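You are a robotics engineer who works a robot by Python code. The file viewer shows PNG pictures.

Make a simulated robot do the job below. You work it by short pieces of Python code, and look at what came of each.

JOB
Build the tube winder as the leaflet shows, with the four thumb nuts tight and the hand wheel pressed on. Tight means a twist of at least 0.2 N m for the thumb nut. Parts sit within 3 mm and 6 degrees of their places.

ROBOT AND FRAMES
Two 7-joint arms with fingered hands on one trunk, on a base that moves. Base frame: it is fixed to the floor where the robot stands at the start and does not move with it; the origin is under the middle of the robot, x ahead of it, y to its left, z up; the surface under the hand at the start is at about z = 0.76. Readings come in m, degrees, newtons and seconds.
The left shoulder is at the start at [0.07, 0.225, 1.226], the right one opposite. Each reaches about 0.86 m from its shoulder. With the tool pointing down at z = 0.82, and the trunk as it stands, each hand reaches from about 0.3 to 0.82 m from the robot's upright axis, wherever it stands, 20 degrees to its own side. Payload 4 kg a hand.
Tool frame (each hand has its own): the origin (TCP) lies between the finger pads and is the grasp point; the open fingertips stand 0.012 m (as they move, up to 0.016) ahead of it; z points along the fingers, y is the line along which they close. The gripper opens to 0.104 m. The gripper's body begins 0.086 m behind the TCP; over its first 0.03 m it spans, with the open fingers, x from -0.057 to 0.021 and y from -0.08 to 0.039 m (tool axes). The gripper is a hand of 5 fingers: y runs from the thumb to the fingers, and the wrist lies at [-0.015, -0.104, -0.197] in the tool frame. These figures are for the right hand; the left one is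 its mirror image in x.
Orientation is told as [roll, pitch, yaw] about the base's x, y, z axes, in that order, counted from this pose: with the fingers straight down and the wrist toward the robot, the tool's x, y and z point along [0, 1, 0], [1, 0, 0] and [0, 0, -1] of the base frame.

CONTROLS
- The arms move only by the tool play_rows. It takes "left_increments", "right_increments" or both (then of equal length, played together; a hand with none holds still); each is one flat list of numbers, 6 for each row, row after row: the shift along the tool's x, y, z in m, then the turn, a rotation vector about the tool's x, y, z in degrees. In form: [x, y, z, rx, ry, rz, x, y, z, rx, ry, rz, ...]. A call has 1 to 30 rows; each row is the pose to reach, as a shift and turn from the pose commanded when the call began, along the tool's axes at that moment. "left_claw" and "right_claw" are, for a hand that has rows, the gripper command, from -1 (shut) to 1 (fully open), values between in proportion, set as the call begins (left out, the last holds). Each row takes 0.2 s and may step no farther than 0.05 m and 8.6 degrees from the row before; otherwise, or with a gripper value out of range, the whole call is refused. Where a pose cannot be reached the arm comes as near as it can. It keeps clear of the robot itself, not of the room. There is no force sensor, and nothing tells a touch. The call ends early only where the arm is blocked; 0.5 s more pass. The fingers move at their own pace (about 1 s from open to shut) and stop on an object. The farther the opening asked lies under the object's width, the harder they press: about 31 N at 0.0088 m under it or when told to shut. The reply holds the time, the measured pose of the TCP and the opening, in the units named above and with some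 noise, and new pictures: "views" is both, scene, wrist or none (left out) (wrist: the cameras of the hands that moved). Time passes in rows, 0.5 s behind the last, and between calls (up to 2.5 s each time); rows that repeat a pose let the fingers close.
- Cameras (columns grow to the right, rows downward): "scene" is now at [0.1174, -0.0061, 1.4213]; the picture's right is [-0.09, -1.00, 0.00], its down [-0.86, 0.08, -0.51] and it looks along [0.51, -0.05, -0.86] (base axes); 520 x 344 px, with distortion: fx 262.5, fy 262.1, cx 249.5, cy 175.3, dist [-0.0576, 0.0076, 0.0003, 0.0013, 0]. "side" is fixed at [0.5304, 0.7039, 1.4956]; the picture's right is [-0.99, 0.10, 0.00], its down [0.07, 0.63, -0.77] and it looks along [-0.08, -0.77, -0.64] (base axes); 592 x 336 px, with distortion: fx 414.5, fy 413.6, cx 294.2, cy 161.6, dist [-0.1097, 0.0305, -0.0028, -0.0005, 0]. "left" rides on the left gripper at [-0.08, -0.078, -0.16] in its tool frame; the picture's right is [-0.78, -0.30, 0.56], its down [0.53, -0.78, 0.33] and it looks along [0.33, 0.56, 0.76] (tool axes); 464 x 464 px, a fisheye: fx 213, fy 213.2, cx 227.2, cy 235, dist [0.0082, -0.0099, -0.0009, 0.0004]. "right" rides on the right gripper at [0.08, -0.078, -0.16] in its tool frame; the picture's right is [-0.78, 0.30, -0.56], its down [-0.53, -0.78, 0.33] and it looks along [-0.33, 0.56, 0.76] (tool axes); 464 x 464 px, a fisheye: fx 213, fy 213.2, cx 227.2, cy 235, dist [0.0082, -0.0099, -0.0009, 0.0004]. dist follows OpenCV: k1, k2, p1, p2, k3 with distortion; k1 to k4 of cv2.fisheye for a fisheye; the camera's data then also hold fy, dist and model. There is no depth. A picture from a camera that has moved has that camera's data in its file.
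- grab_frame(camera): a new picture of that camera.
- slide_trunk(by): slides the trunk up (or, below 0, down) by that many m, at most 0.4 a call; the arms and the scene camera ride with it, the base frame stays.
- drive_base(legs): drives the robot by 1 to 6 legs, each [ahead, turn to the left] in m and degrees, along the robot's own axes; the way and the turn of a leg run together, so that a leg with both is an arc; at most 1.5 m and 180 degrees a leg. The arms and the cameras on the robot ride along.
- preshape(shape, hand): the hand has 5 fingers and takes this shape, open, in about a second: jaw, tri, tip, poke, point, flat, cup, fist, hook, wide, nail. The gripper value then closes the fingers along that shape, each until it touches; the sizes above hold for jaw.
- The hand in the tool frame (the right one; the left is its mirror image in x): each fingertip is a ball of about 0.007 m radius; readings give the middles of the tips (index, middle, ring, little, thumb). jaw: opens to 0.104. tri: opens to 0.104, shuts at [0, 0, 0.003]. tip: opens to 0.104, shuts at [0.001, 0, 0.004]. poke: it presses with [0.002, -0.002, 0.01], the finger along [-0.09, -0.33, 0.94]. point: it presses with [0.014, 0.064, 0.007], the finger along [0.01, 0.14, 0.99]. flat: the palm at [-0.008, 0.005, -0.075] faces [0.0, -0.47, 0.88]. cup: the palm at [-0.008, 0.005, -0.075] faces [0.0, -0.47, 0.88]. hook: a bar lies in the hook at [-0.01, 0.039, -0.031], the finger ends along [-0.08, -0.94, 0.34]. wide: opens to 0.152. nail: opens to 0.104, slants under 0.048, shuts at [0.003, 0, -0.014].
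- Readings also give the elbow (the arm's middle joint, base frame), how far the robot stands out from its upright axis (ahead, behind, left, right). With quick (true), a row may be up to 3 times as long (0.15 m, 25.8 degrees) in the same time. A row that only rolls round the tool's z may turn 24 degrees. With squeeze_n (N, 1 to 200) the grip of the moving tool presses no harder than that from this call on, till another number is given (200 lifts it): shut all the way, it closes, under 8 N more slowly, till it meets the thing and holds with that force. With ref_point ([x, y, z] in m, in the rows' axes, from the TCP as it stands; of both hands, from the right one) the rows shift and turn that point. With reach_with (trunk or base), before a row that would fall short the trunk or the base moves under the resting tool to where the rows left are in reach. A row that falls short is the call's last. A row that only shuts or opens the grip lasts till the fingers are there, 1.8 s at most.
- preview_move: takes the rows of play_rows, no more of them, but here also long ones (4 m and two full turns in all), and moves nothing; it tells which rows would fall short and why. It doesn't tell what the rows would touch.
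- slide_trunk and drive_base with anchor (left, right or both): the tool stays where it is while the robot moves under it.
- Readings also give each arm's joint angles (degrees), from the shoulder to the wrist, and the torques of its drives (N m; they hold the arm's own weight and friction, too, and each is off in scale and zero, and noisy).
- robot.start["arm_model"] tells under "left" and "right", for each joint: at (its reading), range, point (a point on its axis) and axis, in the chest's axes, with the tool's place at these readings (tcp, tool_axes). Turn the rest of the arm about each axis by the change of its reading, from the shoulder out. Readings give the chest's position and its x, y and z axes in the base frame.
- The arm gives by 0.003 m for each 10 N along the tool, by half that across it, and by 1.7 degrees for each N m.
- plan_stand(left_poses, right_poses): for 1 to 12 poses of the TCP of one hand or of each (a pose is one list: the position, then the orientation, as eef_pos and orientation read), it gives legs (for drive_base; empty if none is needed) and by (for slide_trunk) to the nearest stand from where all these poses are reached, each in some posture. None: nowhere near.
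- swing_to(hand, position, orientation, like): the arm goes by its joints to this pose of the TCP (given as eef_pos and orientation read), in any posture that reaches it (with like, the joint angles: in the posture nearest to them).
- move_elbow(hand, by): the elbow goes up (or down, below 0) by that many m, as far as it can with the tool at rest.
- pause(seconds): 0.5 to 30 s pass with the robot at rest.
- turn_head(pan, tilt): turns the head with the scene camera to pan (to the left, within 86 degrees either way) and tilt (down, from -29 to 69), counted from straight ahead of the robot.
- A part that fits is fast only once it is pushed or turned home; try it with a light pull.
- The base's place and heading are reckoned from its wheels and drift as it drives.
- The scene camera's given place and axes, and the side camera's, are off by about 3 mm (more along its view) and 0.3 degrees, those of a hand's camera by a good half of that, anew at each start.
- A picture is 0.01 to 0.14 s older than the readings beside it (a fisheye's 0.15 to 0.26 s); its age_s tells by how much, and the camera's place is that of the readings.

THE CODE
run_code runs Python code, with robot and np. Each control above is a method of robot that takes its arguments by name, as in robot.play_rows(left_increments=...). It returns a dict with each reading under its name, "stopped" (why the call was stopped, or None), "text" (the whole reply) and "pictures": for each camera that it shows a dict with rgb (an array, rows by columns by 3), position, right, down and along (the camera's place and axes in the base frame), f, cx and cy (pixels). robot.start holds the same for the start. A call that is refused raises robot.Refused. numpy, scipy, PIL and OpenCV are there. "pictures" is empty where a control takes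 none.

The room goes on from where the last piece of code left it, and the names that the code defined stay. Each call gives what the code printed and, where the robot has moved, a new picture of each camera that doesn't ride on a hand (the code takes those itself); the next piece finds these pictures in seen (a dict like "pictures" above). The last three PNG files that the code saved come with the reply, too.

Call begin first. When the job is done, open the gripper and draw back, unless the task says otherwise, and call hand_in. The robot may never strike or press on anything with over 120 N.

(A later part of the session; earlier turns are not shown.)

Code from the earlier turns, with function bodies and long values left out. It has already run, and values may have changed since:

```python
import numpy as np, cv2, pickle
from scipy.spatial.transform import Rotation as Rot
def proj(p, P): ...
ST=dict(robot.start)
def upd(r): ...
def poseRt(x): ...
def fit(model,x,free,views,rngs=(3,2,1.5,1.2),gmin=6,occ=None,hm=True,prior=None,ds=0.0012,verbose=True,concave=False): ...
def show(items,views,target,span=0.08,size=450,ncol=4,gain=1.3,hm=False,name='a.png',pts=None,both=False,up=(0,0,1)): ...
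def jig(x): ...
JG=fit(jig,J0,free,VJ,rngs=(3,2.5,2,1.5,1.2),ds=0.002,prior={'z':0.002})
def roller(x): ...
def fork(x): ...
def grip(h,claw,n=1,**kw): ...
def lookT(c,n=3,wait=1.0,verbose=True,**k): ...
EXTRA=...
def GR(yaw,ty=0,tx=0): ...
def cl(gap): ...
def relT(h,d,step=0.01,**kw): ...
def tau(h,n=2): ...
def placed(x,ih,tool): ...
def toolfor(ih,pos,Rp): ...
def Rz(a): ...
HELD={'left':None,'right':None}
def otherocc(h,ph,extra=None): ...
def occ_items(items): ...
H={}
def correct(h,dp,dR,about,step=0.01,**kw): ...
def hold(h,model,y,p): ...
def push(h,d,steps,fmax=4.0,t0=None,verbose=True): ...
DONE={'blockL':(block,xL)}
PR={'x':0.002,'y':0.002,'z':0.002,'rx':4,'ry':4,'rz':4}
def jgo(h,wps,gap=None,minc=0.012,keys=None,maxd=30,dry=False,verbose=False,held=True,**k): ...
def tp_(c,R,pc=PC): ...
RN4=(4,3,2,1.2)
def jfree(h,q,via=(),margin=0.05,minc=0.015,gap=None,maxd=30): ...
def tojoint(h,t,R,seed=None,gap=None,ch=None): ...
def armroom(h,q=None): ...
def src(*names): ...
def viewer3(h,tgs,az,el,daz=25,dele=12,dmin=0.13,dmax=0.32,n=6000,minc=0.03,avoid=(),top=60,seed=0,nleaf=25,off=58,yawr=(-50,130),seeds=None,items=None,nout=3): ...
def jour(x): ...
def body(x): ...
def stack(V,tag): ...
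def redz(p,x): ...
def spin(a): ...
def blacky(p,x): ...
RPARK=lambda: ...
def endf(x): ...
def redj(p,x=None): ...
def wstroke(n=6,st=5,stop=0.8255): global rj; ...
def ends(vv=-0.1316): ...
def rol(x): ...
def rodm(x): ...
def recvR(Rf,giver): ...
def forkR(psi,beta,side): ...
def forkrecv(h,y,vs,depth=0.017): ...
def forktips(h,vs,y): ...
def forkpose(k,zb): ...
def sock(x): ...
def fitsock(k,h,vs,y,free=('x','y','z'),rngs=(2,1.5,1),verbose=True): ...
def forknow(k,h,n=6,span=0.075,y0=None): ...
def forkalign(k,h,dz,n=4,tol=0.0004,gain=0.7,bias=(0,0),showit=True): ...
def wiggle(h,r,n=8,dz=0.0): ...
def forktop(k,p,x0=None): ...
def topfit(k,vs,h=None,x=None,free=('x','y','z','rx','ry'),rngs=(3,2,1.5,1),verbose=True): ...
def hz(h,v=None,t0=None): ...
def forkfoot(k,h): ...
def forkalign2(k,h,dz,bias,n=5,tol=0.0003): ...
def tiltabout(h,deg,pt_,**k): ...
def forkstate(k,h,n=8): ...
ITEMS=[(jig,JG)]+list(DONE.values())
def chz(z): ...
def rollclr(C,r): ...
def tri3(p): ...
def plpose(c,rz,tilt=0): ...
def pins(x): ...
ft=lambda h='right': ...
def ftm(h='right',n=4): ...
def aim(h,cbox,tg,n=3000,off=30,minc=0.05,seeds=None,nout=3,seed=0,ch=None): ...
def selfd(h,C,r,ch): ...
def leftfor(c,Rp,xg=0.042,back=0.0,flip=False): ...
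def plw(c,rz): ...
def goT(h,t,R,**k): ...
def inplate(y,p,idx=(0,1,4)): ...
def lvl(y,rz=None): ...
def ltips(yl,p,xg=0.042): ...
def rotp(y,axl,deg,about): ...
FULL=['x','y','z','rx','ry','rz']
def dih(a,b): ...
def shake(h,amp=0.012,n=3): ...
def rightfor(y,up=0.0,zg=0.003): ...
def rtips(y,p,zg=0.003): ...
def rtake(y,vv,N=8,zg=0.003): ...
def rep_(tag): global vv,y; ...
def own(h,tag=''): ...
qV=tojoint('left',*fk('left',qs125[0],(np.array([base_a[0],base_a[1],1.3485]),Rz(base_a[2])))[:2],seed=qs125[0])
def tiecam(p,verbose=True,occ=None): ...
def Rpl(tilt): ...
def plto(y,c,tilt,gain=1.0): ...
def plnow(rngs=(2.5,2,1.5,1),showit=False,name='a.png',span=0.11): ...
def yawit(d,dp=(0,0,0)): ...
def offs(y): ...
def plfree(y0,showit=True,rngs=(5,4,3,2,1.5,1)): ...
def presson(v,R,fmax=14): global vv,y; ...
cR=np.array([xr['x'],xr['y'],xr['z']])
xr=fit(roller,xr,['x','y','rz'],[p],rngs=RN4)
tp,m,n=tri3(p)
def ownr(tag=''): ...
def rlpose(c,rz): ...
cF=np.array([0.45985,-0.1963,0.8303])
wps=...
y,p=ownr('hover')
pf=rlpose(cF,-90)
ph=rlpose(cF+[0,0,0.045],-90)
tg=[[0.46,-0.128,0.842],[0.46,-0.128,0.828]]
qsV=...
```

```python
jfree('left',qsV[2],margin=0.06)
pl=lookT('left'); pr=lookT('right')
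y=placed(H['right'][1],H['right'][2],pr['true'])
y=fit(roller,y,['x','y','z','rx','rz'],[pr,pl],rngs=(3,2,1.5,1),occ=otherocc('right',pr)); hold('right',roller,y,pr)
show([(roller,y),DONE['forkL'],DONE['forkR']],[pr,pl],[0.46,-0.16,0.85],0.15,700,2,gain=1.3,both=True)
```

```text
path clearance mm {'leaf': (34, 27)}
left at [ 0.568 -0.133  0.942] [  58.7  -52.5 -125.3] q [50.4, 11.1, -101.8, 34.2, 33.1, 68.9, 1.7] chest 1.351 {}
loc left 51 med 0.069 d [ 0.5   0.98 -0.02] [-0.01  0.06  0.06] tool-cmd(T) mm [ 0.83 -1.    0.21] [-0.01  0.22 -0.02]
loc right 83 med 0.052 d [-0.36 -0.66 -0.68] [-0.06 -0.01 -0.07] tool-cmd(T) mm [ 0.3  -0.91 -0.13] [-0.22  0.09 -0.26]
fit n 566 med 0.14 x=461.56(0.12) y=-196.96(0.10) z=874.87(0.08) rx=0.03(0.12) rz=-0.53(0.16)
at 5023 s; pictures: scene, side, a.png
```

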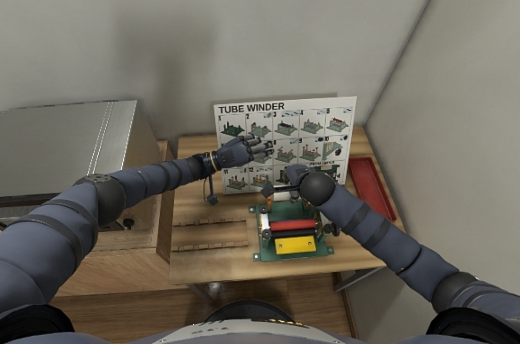

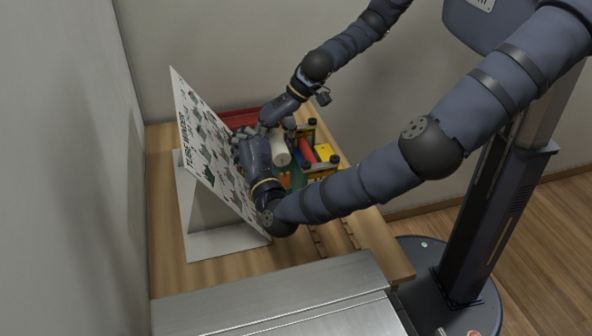

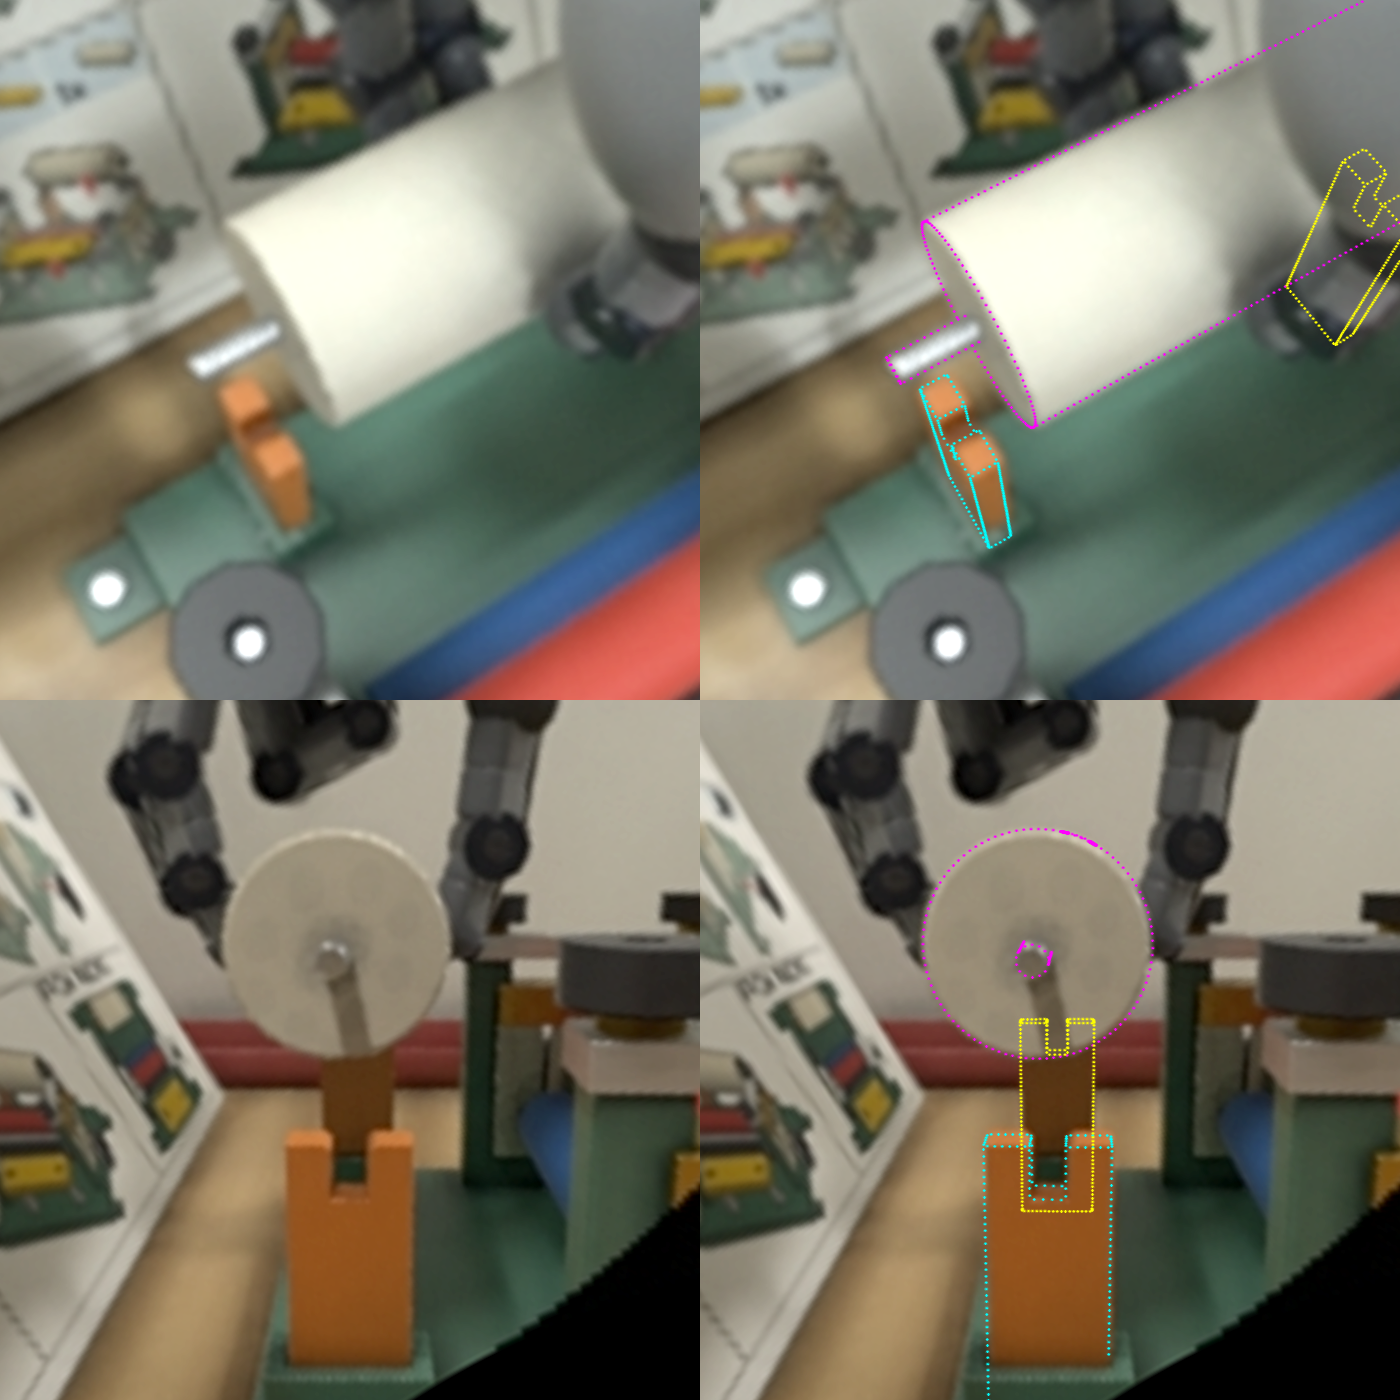

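```python
fL=dict(DONE['forkL'][1]); fR=dict(DONE['forkR'][1])
fL=fit(fork,fL,['x','y','z'],[pr,pl],rngs=(2,1.5,1),occ=occ_items([(roller,y),(jig,JG)])); fR=fit(fork,fR,['x'],[pl],rngs=(2,1.5,1),occ=occ_items([(roller,y),(fork,fL),(jig,JG)]))
nL=poseRt(fL)[1]+poseRt(fL)[0]@[fL['a'],0,fL['h']/2]; nR=poseRt(fR)[1]+poseRt(fR)[0]@[fR['a'],0,fR['h']/2]; print(np.round(nL*1000,1),np.round(nR*1000,1))
cF=np.array([(nL[0]+nR[0])/2,-0.1968,0.8303]); RF_=Rz(np.degrees(np.arctan2(nR[1]-nL[1],nR[0]-nL[0])))
def rlnow(showit=False):
    pr=lookT('right',verbose=False); pl=lookT('left',3,0,verbose=False); y=placed(H['right'][1],H['right'][2],pr['true'])
    y=fit(roller,y,['x','y','z','rx','rz'],[pr,pl],rngs=(2.5,2,1.5,1),occ=otherocc('right',pr,occ_items([(fork,fL)])),verbose=False); hold('right',roller,y,pr); R,t=poseRt(y)
    aL=t-R[:,0]*0.06; aR=t+R[:,0]*0.06
    print('axle-notch top mm L',np.round((aL-nL)*1000,1),'R',np.round((aR-nR)*1000,1),'v',round(t[1]*1000,1),'gap',ST['right_finger_gap'])
    if showit: show([(roller,y),(fork,fL),(fork,fR)],[pr,pl],[0.46,-0.14,0.835],0.09,700,2,gain=1.3,both=True)
    return y,[pr,pl]
def rlto(y,c,gain=1.0):
    R,t=poseRt(y); ax=np.cross(R[:,0],RF_[:,0]); correct('right',(np.array(c)-t)*gain,Rot.from_rotvec(ax*gain).as_matrix(),t,step=0.006,astep=2,minc=-0.003,skip=('held','forkL','forkR'))
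rlto(y,cF+[0,0,0.026]); y,vv=rlnow()
for i in range(4):
    rlto(y,cF+[0,0,0.0145],1.0 if i==0 else 0.7); y,vv=rlnow(True); R,t=poseRt(y)
    if max(abs((t-R[:,0]*0.06-nL)[0]),abs((t+R[:,0]*0.06-nR)[0]))<0.0005 and abs(t[1]-cF[1])<0.0008: break
```

```text
fit n 345 med 0.34 x=459.36(0.08) y=-139.99(0.17) z=805.29(0.18)
fit n 39 med 0.17 x=459.50(0.24)
[ 459.5 -136.4  838. ] [ 459.6 -256.3  838.1]
axle-notch top mm L [-0.7 -0.7 18.7] R [-0.6 -0.7 17.3] v -197.0 gap 0.0374
axle-notch top mm L [ 0.7 -0.1  7.1] R [ 1.2 -0.1  7. ] v -196.5 gap 0.0374
axle-notch top mm L [ 0.7 -0.1  7.1] R [ 1.2 -0.1  7. ] v -196.4 gap 0.0374
axle-notch top mm L [-0.8 -0.1  6.8] R [-0.3 -0.2  6.6] v -196.5 gap 0.0374
axle-notch top mm L [-1.5 -0.7  6.5] R [ 1.5 -0.7  5.6] v -197.0 gap 0.0363
at 5032 s; pictures: scene, side, a.png
```

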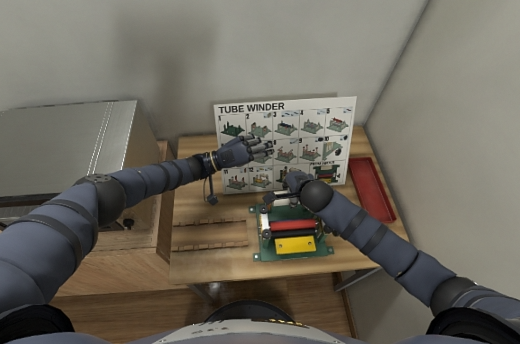

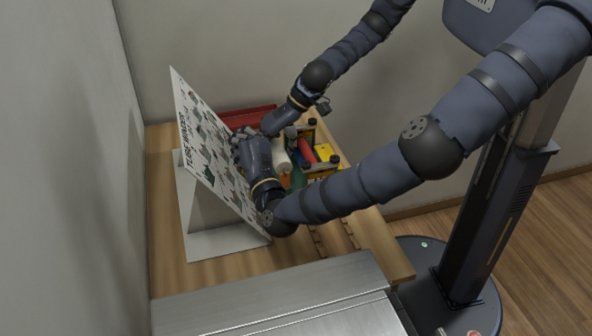

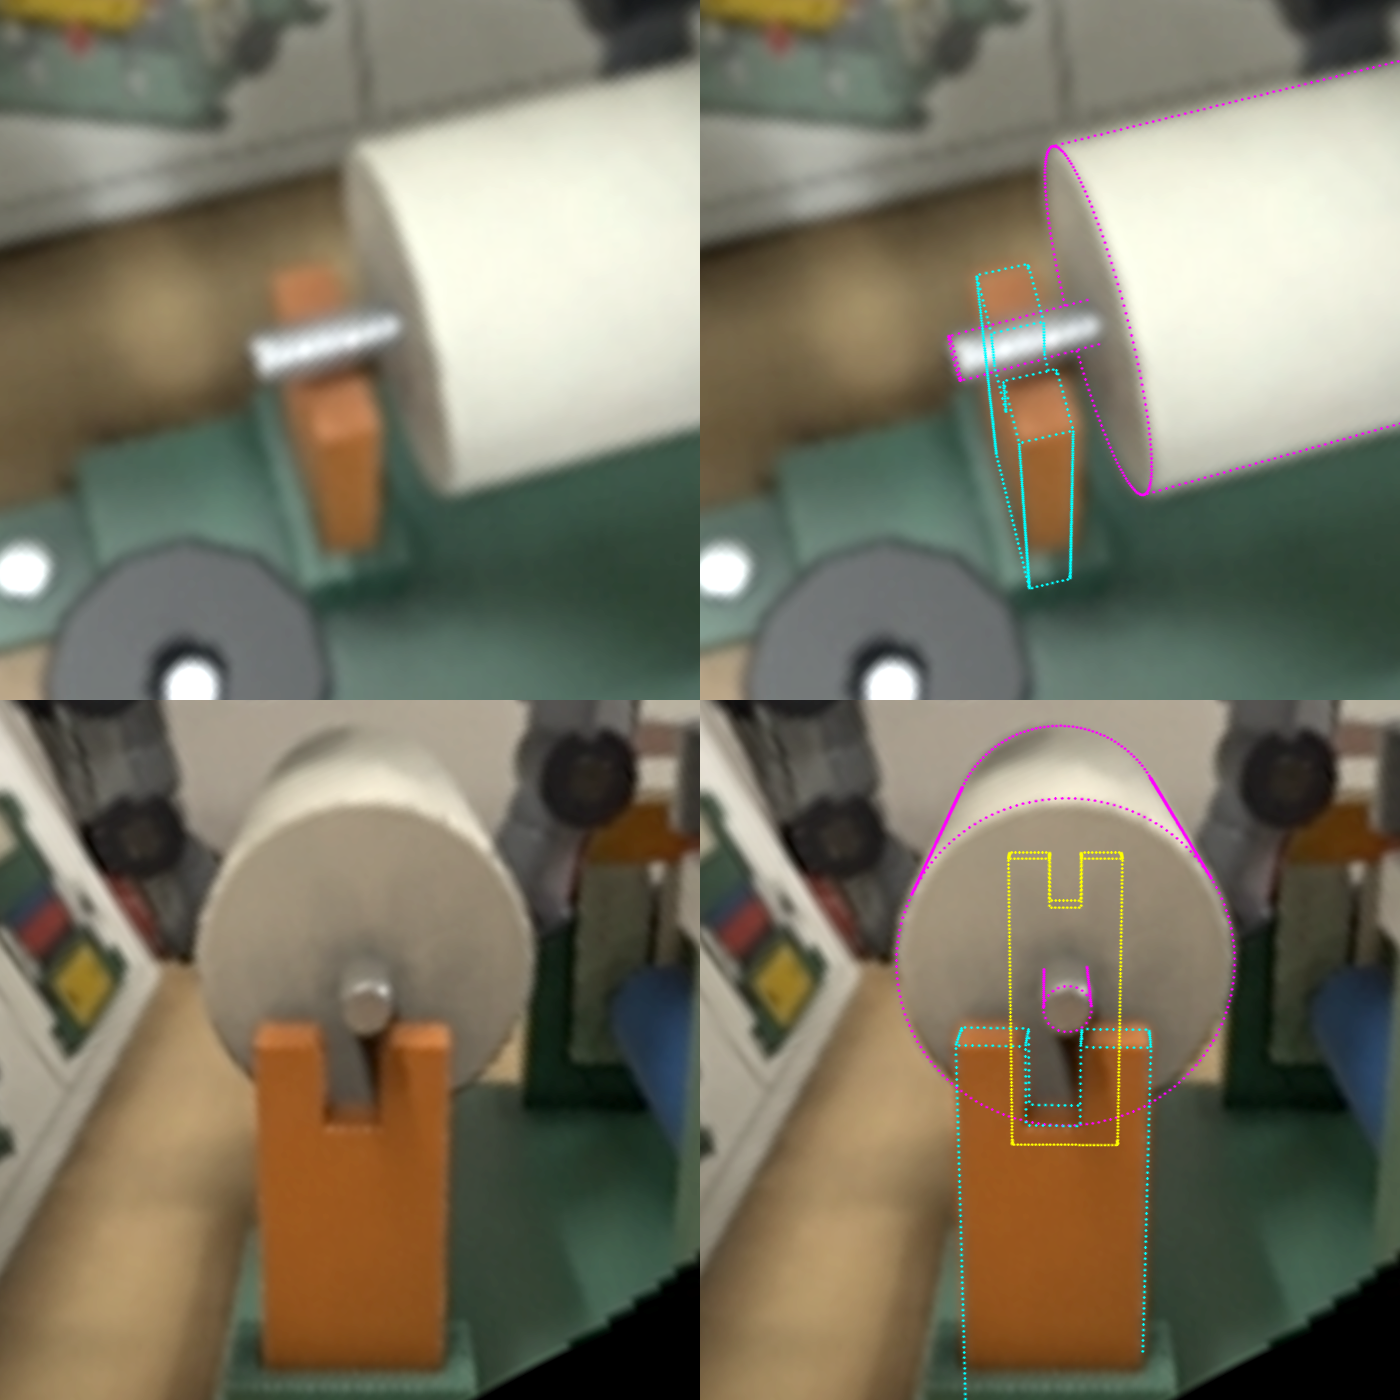

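```python
for i in range(4):
    y,vv=rlnow(); R,t=poseRt(y)
    if max(abs((t-R[:,0]*0.06-nL)[0]),abs((t+R[:,0]*0.06-nR)[0]))<0.0009 and abs(t[1]-cF[1])<0.001: break
    rlto(y,cF+[0,0,0.013],0.8)
tq=tau('right',2)
ok,tot=push('right',[0,0,-1],[0.002,0.002,0.0015,0.0015],fmax=2.0,t0=tq)
y,vv=rlnow(True)
```

```text
axle-notch top mm L [-1.5 -0.9  6.7] R [ 1.8 -0.9  5.7] v -197.3 gap 0.0363
axle-notch top mm L [1.3 0.3 5.4] R [-1.1  0.3  5.8] v -196.0 gap 0.037
axle-notch top mm L [ 1.3 -0.3  5.8] R [-1.  -0.3  5.9] v -196.6 gap 0.0369
axle-notch top mm L [-1.4 -0.8  5.2] R [ 0.5 -0.8  3.8] v -197.1 gap 0.0376
  2.0 mm F [ 0.1  0.1 -0. ] lag [-0.5 -0.7  1.2] gap 0.0375
  4.0 mm F [-0.3  0.   0.3] lag [ 0.7 -0.8  1.6] gap 0.0375
  5.5 mm F [-0.  -0.1 -0. ] lag [ 0.   1.2 -0.3] gap 0.0375
  7.0 mm F [-0.1 -0.1  0.2] lag [ 0.  -0.1  2. ] gap 0.0375
axle-notch top mm L [ 0.1 -0.6 -0.9] R [-0.4 -0.6 -0.7] v -197.0 gap 0.0375
at 5044 s; pictures: scene, side, a.png
```

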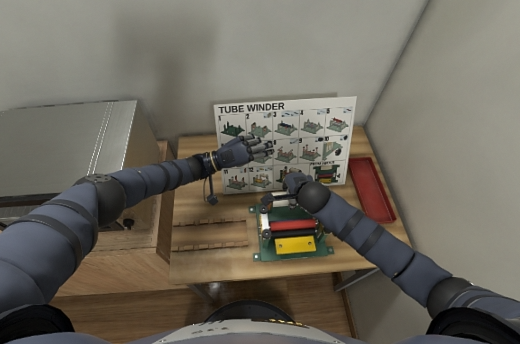

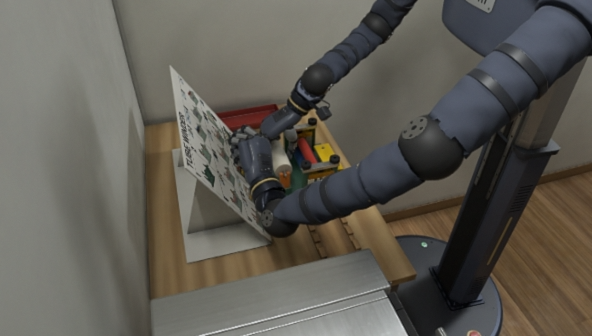

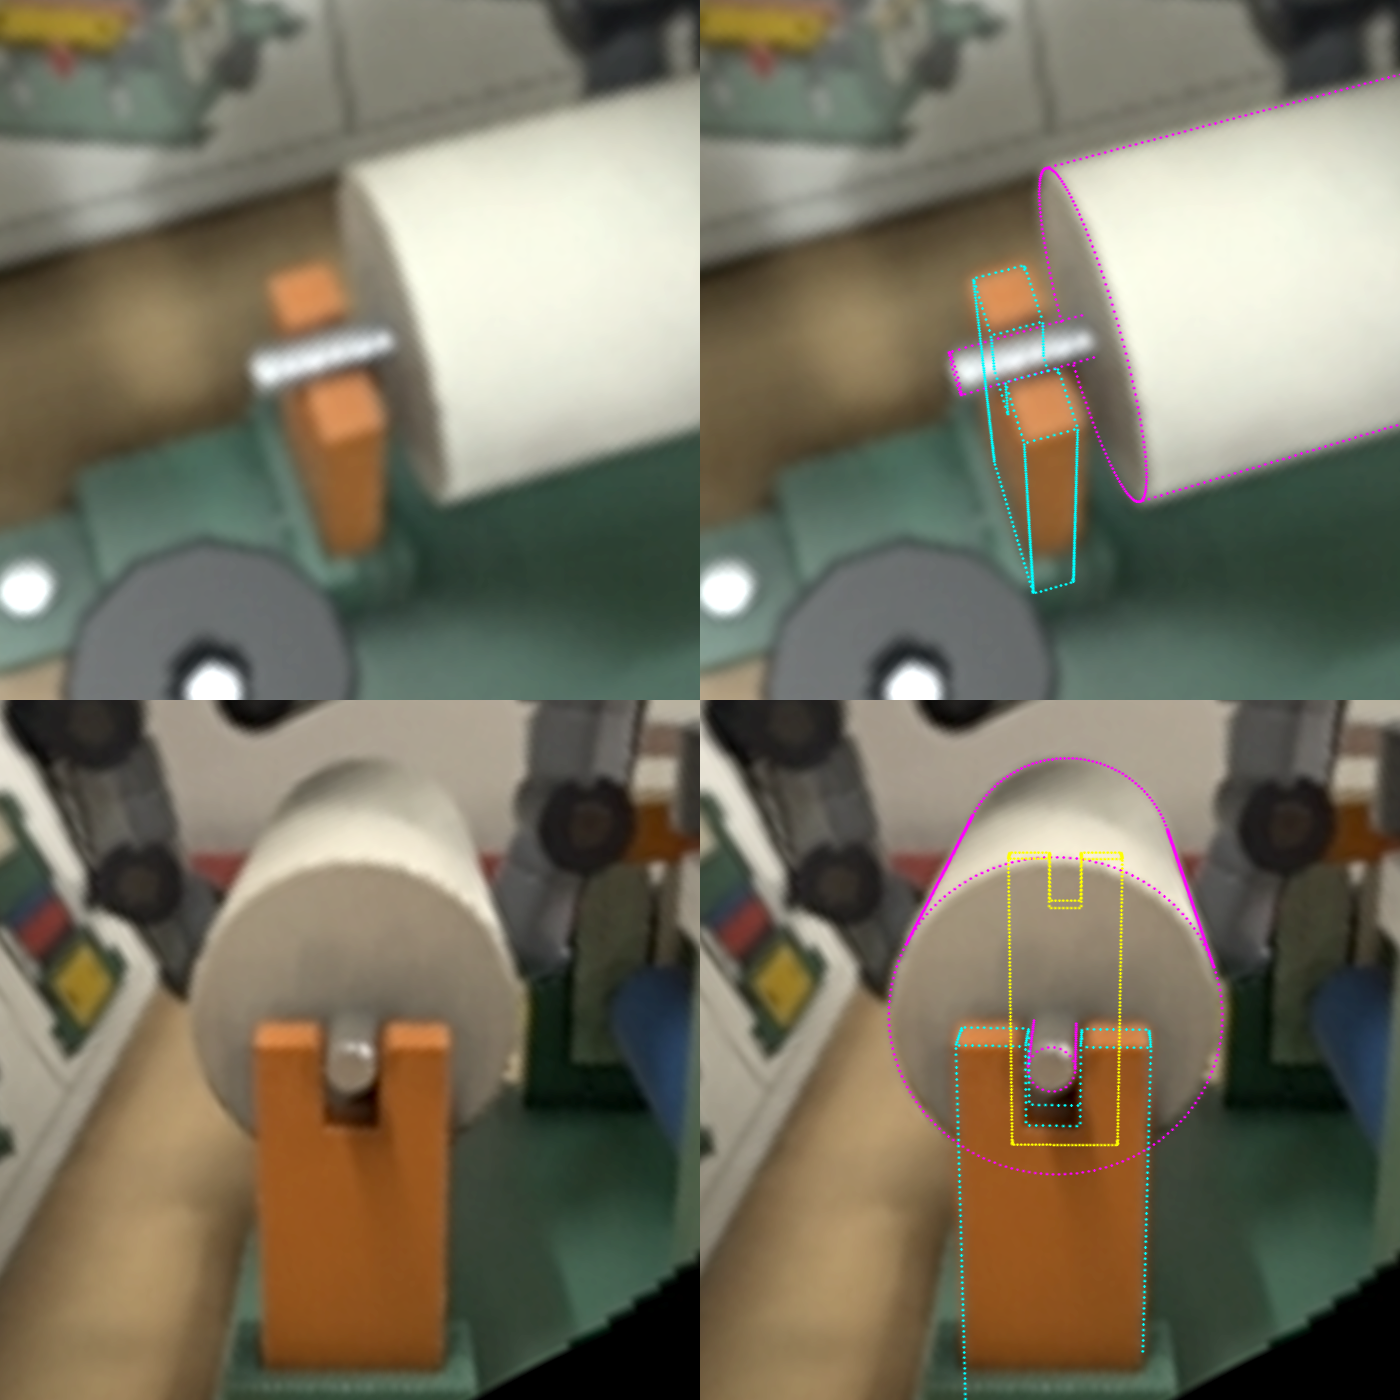

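```python
ok,tot=push('right',[0,0,-1],[0.002,0.002,0.0015,0.001,0.001,0.001,0.001],fmax=1.8,t0=tq)
y,vv=rlnow(True)
```

```text
2.0 mm F [ 0.1  0.1 -0.3] lag [0.6 0.7 0.6] gap 0.0375
  4.0 mm F [-0.5  0.   0.7] lag [0.3 0.6 0.8] gap 0.0375
  5.5 mm F [-0.2 -0.1  0.3] lag [-0.5  0.4  0.8] gap 0.0375
  6.5 mm F [-0.2 -0.1  0.2] lag [-0.2  0.3  1.2] gap 0.0375
  7.5 mm F [-0.4  0.  -2.6] lag [ 0.2 -0.1  0.6] gap 0.0375
axle-notch top mm L [ 0.  -0.6 -7.5] R [-0.3 -0.6 -7.6] v -197.0 gap 0.0377
at 5050 s; pictures: scene, side, a.png
```

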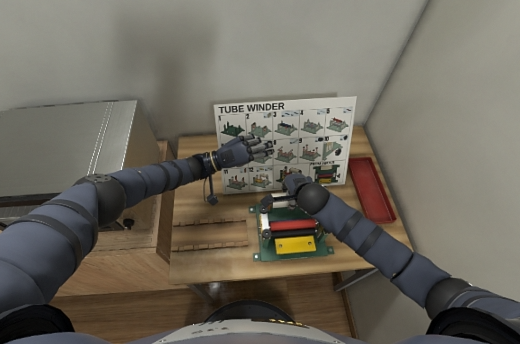

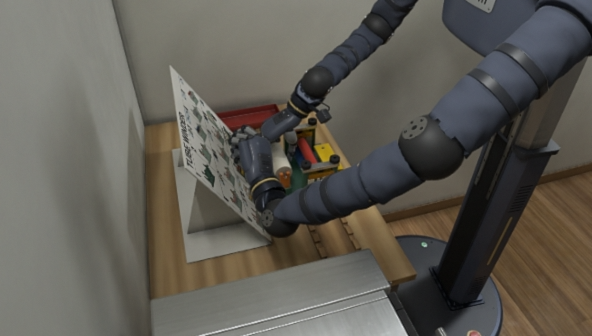

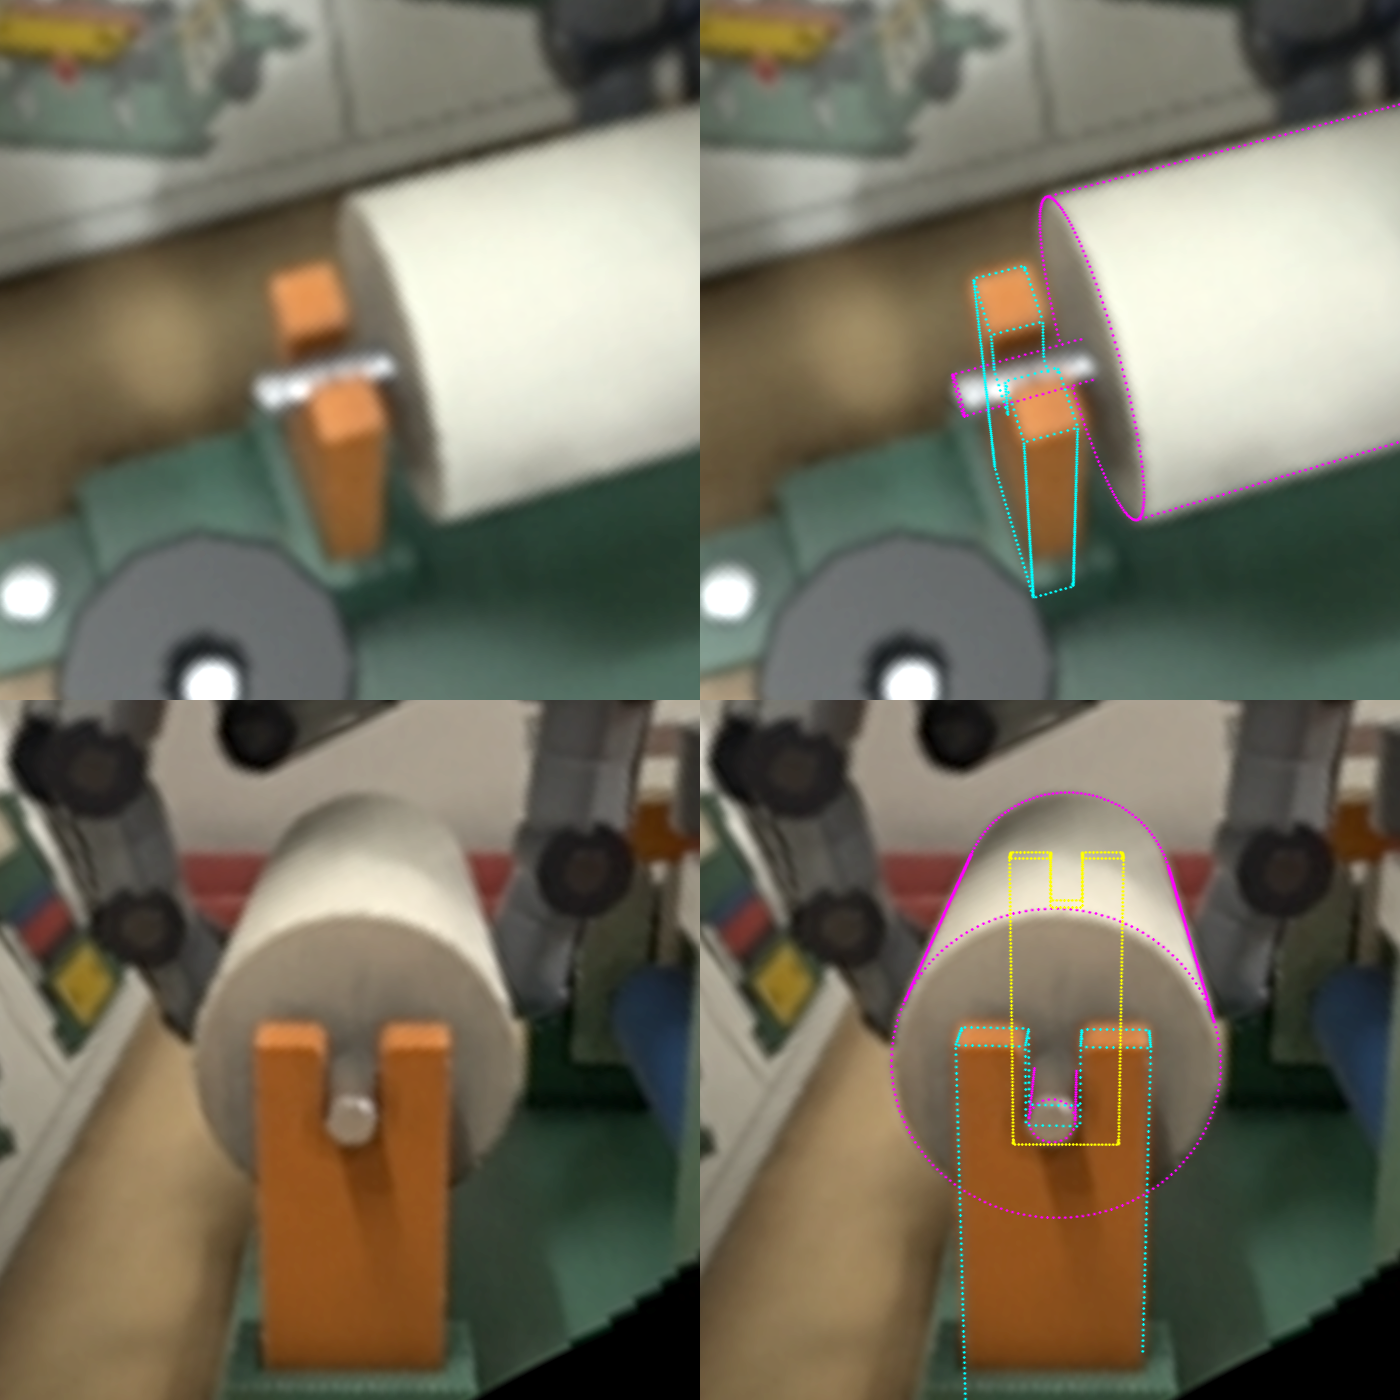

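```python
grip('right',cl(0.058),2,quiet=True); H['right']=None; HELD['right']=None
relT('right',[0,0,0.06],step=0.008,minc=0.003,skip=('forkL','forkR'),quiet=True)
pr=lookT('right'); pl=lookT('left',3,0)
y=fit(roller,y,['x','y','z','rx','rz'],[pr,pl],rngs=(2.5,2,1.5,1),occ=otherocc('right',pr,occ_items([(fork,fL)])))
DONE['paper']=(roller,y); ITEMS.append((roller,y)); EXTRA['paper']=[([0.437,-0.250,0.807],[0.483,-0.144,0.853]),([0.456,-0.268,0.827],[0.464,-0.126,0.834])]
show([(roller,y),(fork,fL),(fork,fR)],[pr,pl],[0.46,-0.17,0.83],0.17,700,2,gain=1.3,both=True)
```

```text
loc right 88 med 0.057 d [ 1.12 -0.71  0.39] [-0.07 -0.04 -0.13] tool-cmd(T) mm [ 0.42 -0.95 -0.42] [-0.24  0.28 -0.06]
loc left 52 med 0.065 d [0.55 1.13 0.06] [-0.02  0.07  0.07] tool-cmd(T) mm [ 0.72 -0.81  0.29] [-0.02  0.23 -0.02]
fit n 594 med 0.2 x=459.69(0.06) y=-196.90(0.12) z=830.20(0.11) rx=-0.27(0.12) rz=0.11(0.09)
at 5055 s; pictures: scene, side, a.png
```

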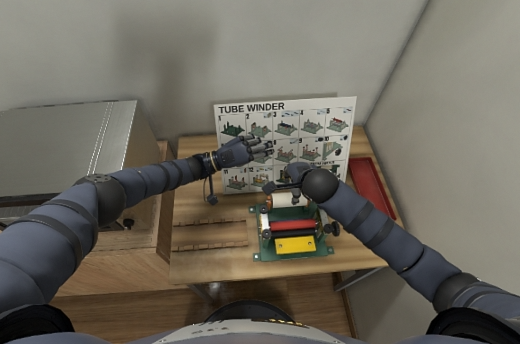

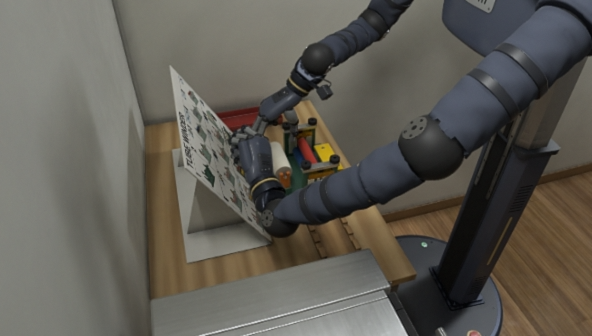

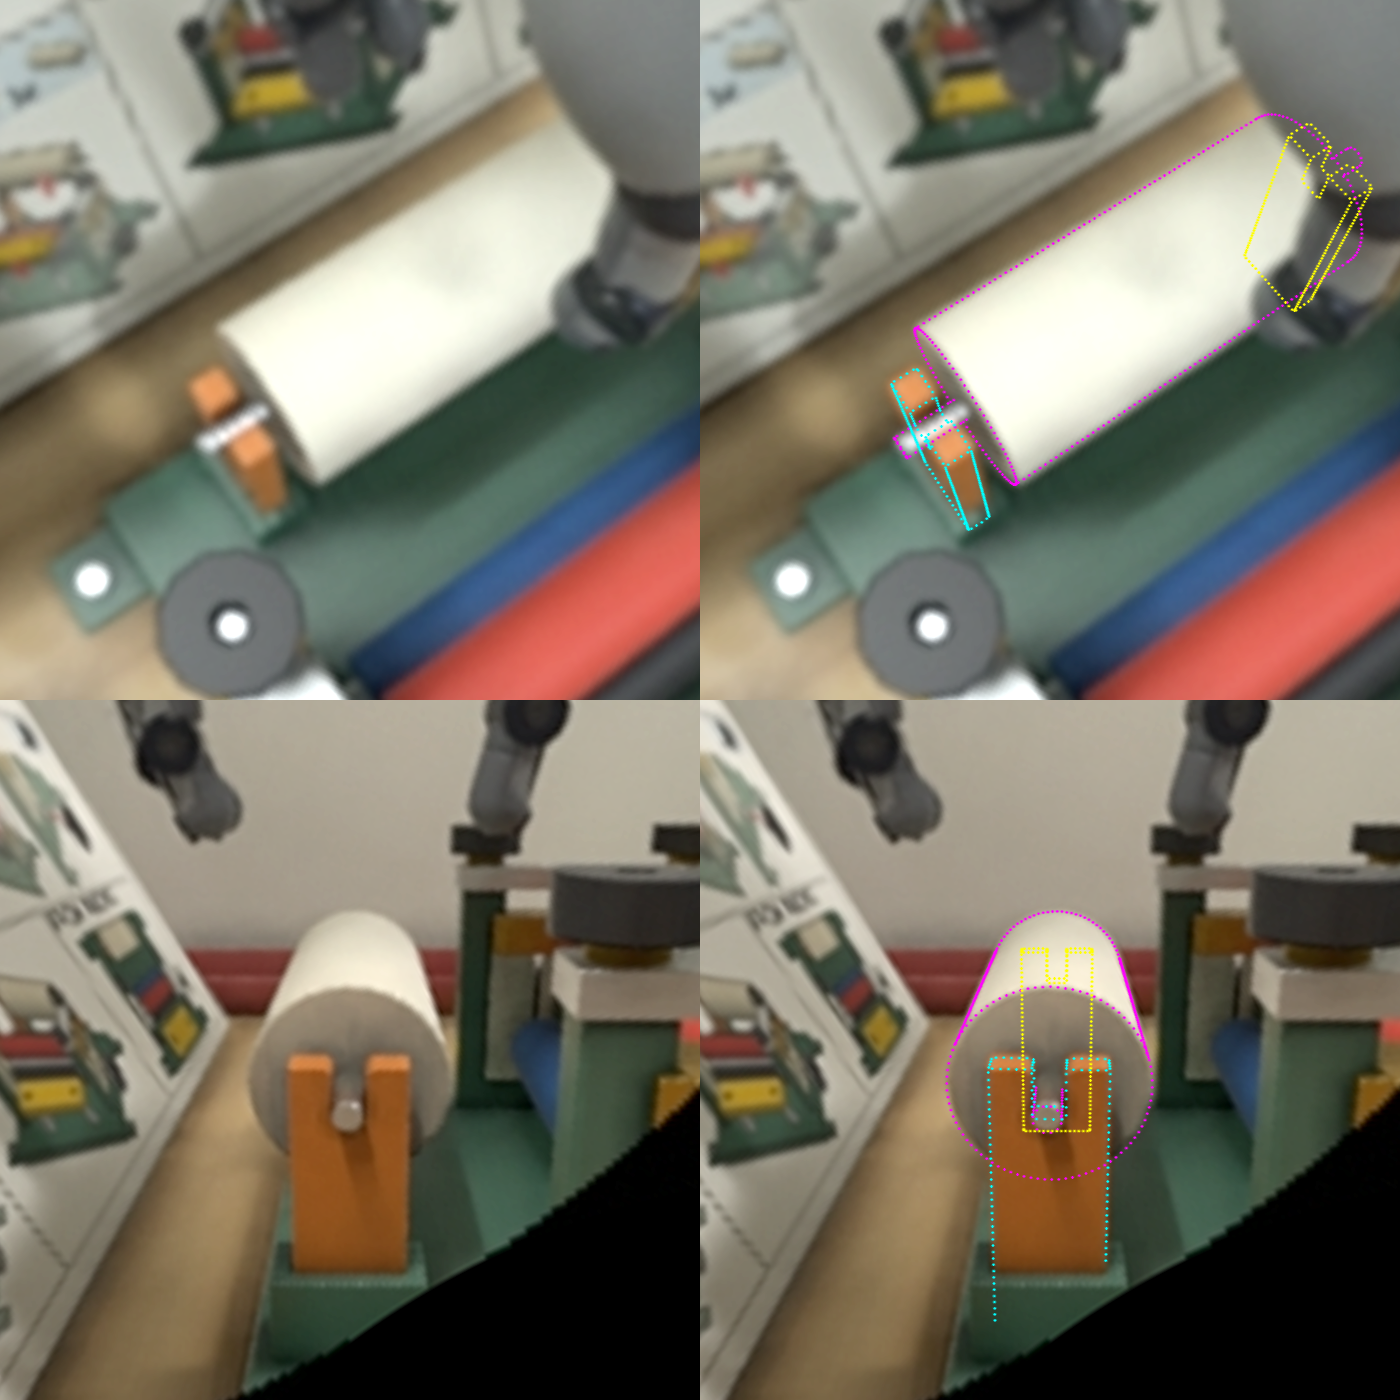

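```python
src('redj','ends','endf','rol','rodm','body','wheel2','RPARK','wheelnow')
for k,(m,x) in DONE.items(): print(k,m.__name__,np.round(poseRt(x)[1]*1000,1))
```

```text
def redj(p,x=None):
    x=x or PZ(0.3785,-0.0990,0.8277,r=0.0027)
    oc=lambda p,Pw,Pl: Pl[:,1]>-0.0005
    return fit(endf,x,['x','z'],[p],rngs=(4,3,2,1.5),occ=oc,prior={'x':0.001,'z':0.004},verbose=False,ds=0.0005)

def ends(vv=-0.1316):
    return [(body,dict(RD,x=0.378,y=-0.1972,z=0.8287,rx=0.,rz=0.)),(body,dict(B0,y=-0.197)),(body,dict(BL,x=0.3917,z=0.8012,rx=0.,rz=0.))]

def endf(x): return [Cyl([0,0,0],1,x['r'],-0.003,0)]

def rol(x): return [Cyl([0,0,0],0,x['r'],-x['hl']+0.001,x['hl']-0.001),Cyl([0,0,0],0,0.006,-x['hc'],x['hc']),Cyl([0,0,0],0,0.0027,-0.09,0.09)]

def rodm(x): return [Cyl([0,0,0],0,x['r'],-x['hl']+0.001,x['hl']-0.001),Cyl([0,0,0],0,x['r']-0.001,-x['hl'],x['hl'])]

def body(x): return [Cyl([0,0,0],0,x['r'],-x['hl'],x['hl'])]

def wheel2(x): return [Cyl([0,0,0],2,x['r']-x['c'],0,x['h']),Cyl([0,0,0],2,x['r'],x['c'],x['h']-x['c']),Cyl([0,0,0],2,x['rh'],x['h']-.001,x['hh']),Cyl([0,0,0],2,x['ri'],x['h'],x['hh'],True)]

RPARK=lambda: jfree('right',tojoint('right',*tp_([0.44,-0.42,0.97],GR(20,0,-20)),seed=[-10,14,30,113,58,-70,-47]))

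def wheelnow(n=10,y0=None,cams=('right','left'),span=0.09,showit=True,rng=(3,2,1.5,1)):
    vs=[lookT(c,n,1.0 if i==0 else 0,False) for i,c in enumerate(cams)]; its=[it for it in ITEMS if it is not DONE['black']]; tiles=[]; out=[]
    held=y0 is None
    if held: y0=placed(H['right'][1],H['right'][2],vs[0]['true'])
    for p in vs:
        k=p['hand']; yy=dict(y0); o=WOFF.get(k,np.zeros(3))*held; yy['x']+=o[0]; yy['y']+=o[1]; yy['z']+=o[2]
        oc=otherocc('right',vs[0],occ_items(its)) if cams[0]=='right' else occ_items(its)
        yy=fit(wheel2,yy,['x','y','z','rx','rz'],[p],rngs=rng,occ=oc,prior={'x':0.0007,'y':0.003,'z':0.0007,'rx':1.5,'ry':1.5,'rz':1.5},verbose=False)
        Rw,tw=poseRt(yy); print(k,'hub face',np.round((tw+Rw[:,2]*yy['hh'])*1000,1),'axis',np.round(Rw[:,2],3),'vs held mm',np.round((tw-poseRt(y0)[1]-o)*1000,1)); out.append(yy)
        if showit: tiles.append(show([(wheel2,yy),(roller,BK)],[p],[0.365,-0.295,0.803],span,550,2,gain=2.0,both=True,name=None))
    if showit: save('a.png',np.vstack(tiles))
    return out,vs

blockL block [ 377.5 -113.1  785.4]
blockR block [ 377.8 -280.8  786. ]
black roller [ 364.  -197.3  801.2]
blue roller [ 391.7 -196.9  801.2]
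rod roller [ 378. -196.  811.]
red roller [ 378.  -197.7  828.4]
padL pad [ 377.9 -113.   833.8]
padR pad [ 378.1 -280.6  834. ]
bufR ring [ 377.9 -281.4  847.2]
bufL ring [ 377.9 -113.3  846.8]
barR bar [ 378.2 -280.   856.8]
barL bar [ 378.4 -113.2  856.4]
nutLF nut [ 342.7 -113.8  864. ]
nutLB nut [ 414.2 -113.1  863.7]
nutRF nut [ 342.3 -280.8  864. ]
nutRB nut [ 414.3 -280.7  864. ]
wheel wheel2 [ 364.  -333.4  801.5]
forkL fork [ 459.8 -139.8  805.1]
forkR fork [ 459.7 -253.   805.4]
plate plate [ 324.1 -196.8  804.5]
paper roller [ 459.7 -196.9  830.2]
at 5055 s; pictures: none, as the robot has not moved
```

```python
jfree('right',tojoint('right',*tp_([0.43,-0.38,0.95],GR(0,0,-10)),seed=[-15,20,0,113,20,-50,0]))
jfree('left',tojoint('left',*tp_([0.46,0.04,0.95],GR(-40,0,-10)),seed=[20,30,-40,115,20,-55,20]),margin=0.06)
VA=[lookT('left',5),lookT('right',5,0)]
jfree('left',qV); VA.append(lookT('left',5))
its=[DONE[k] for k in DONE]
show(its,VA[:2],[0.385,-0.2,0.82],0.30,900,2,gain=1.4,both=True)
show(its,VA[2:],[0.37,-0.14,0.82],0.19,900,2,gain=1.5,both=True,name='b.png')
```

```text
right ik 0.0001 [-11.  24.   5. 119.  24. -61.   3.] {}
path clearance mm {'paper': (27, 0)}
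right at [ 0.429 -0.38   0.954] [  0. -10.  -0.] q [-10.9, 25.8, 4.5, 118.9, 24.1, -60.0, 4.3] chest 1.3508 {}
left ik 0.0002 [ 13.  41. -40. 118.  27. -52.  17.] {}
path clearance mm {'leaf': (33, 0)}
left at [0.459 0.04  0.953] [  0. -10. -40.] q [13.1, 41.1, -40.6, 118.2, 27.3, -52.0, 17.1] chest 1.3508 {}
loc left 102 med 0.054 d [-0.48  0.4  -1.07] [-0.07  0.   -0.01] tool-cmd(T) mm [ 0.39 -0.44 -0.16] [-0.1   0.21 -0.11]
loc right 151 med 0.038 d [-0.55 -1.17 -0.76] [ 0.08 -0.09  0.03] tool-cmd(T) mm [0.5  0.38 0.33] [-0.03  0.05  0.01]
path clearance mm {'jig': (21, 14), 'rolls': (34, 14)}
left at [ 0.424 -0.038  0.826] [ 39.3 -25.5 -69. ] q [-12.8, 14.0, -32.7, 92.3, -42.3, -2.4, 10.6] chest 1.3506 {'jig': 21}
loc left 9 med 0.035 d [ 0.03 -1.67  0.6 ] [-0.01 -0.03 -0.12] tool-cmd(T) mm [ 0.96 -0.19  0.23] [0.14 0.14 0.01]
at 5070 s; pictures: scene, side, a.png, b.png
```

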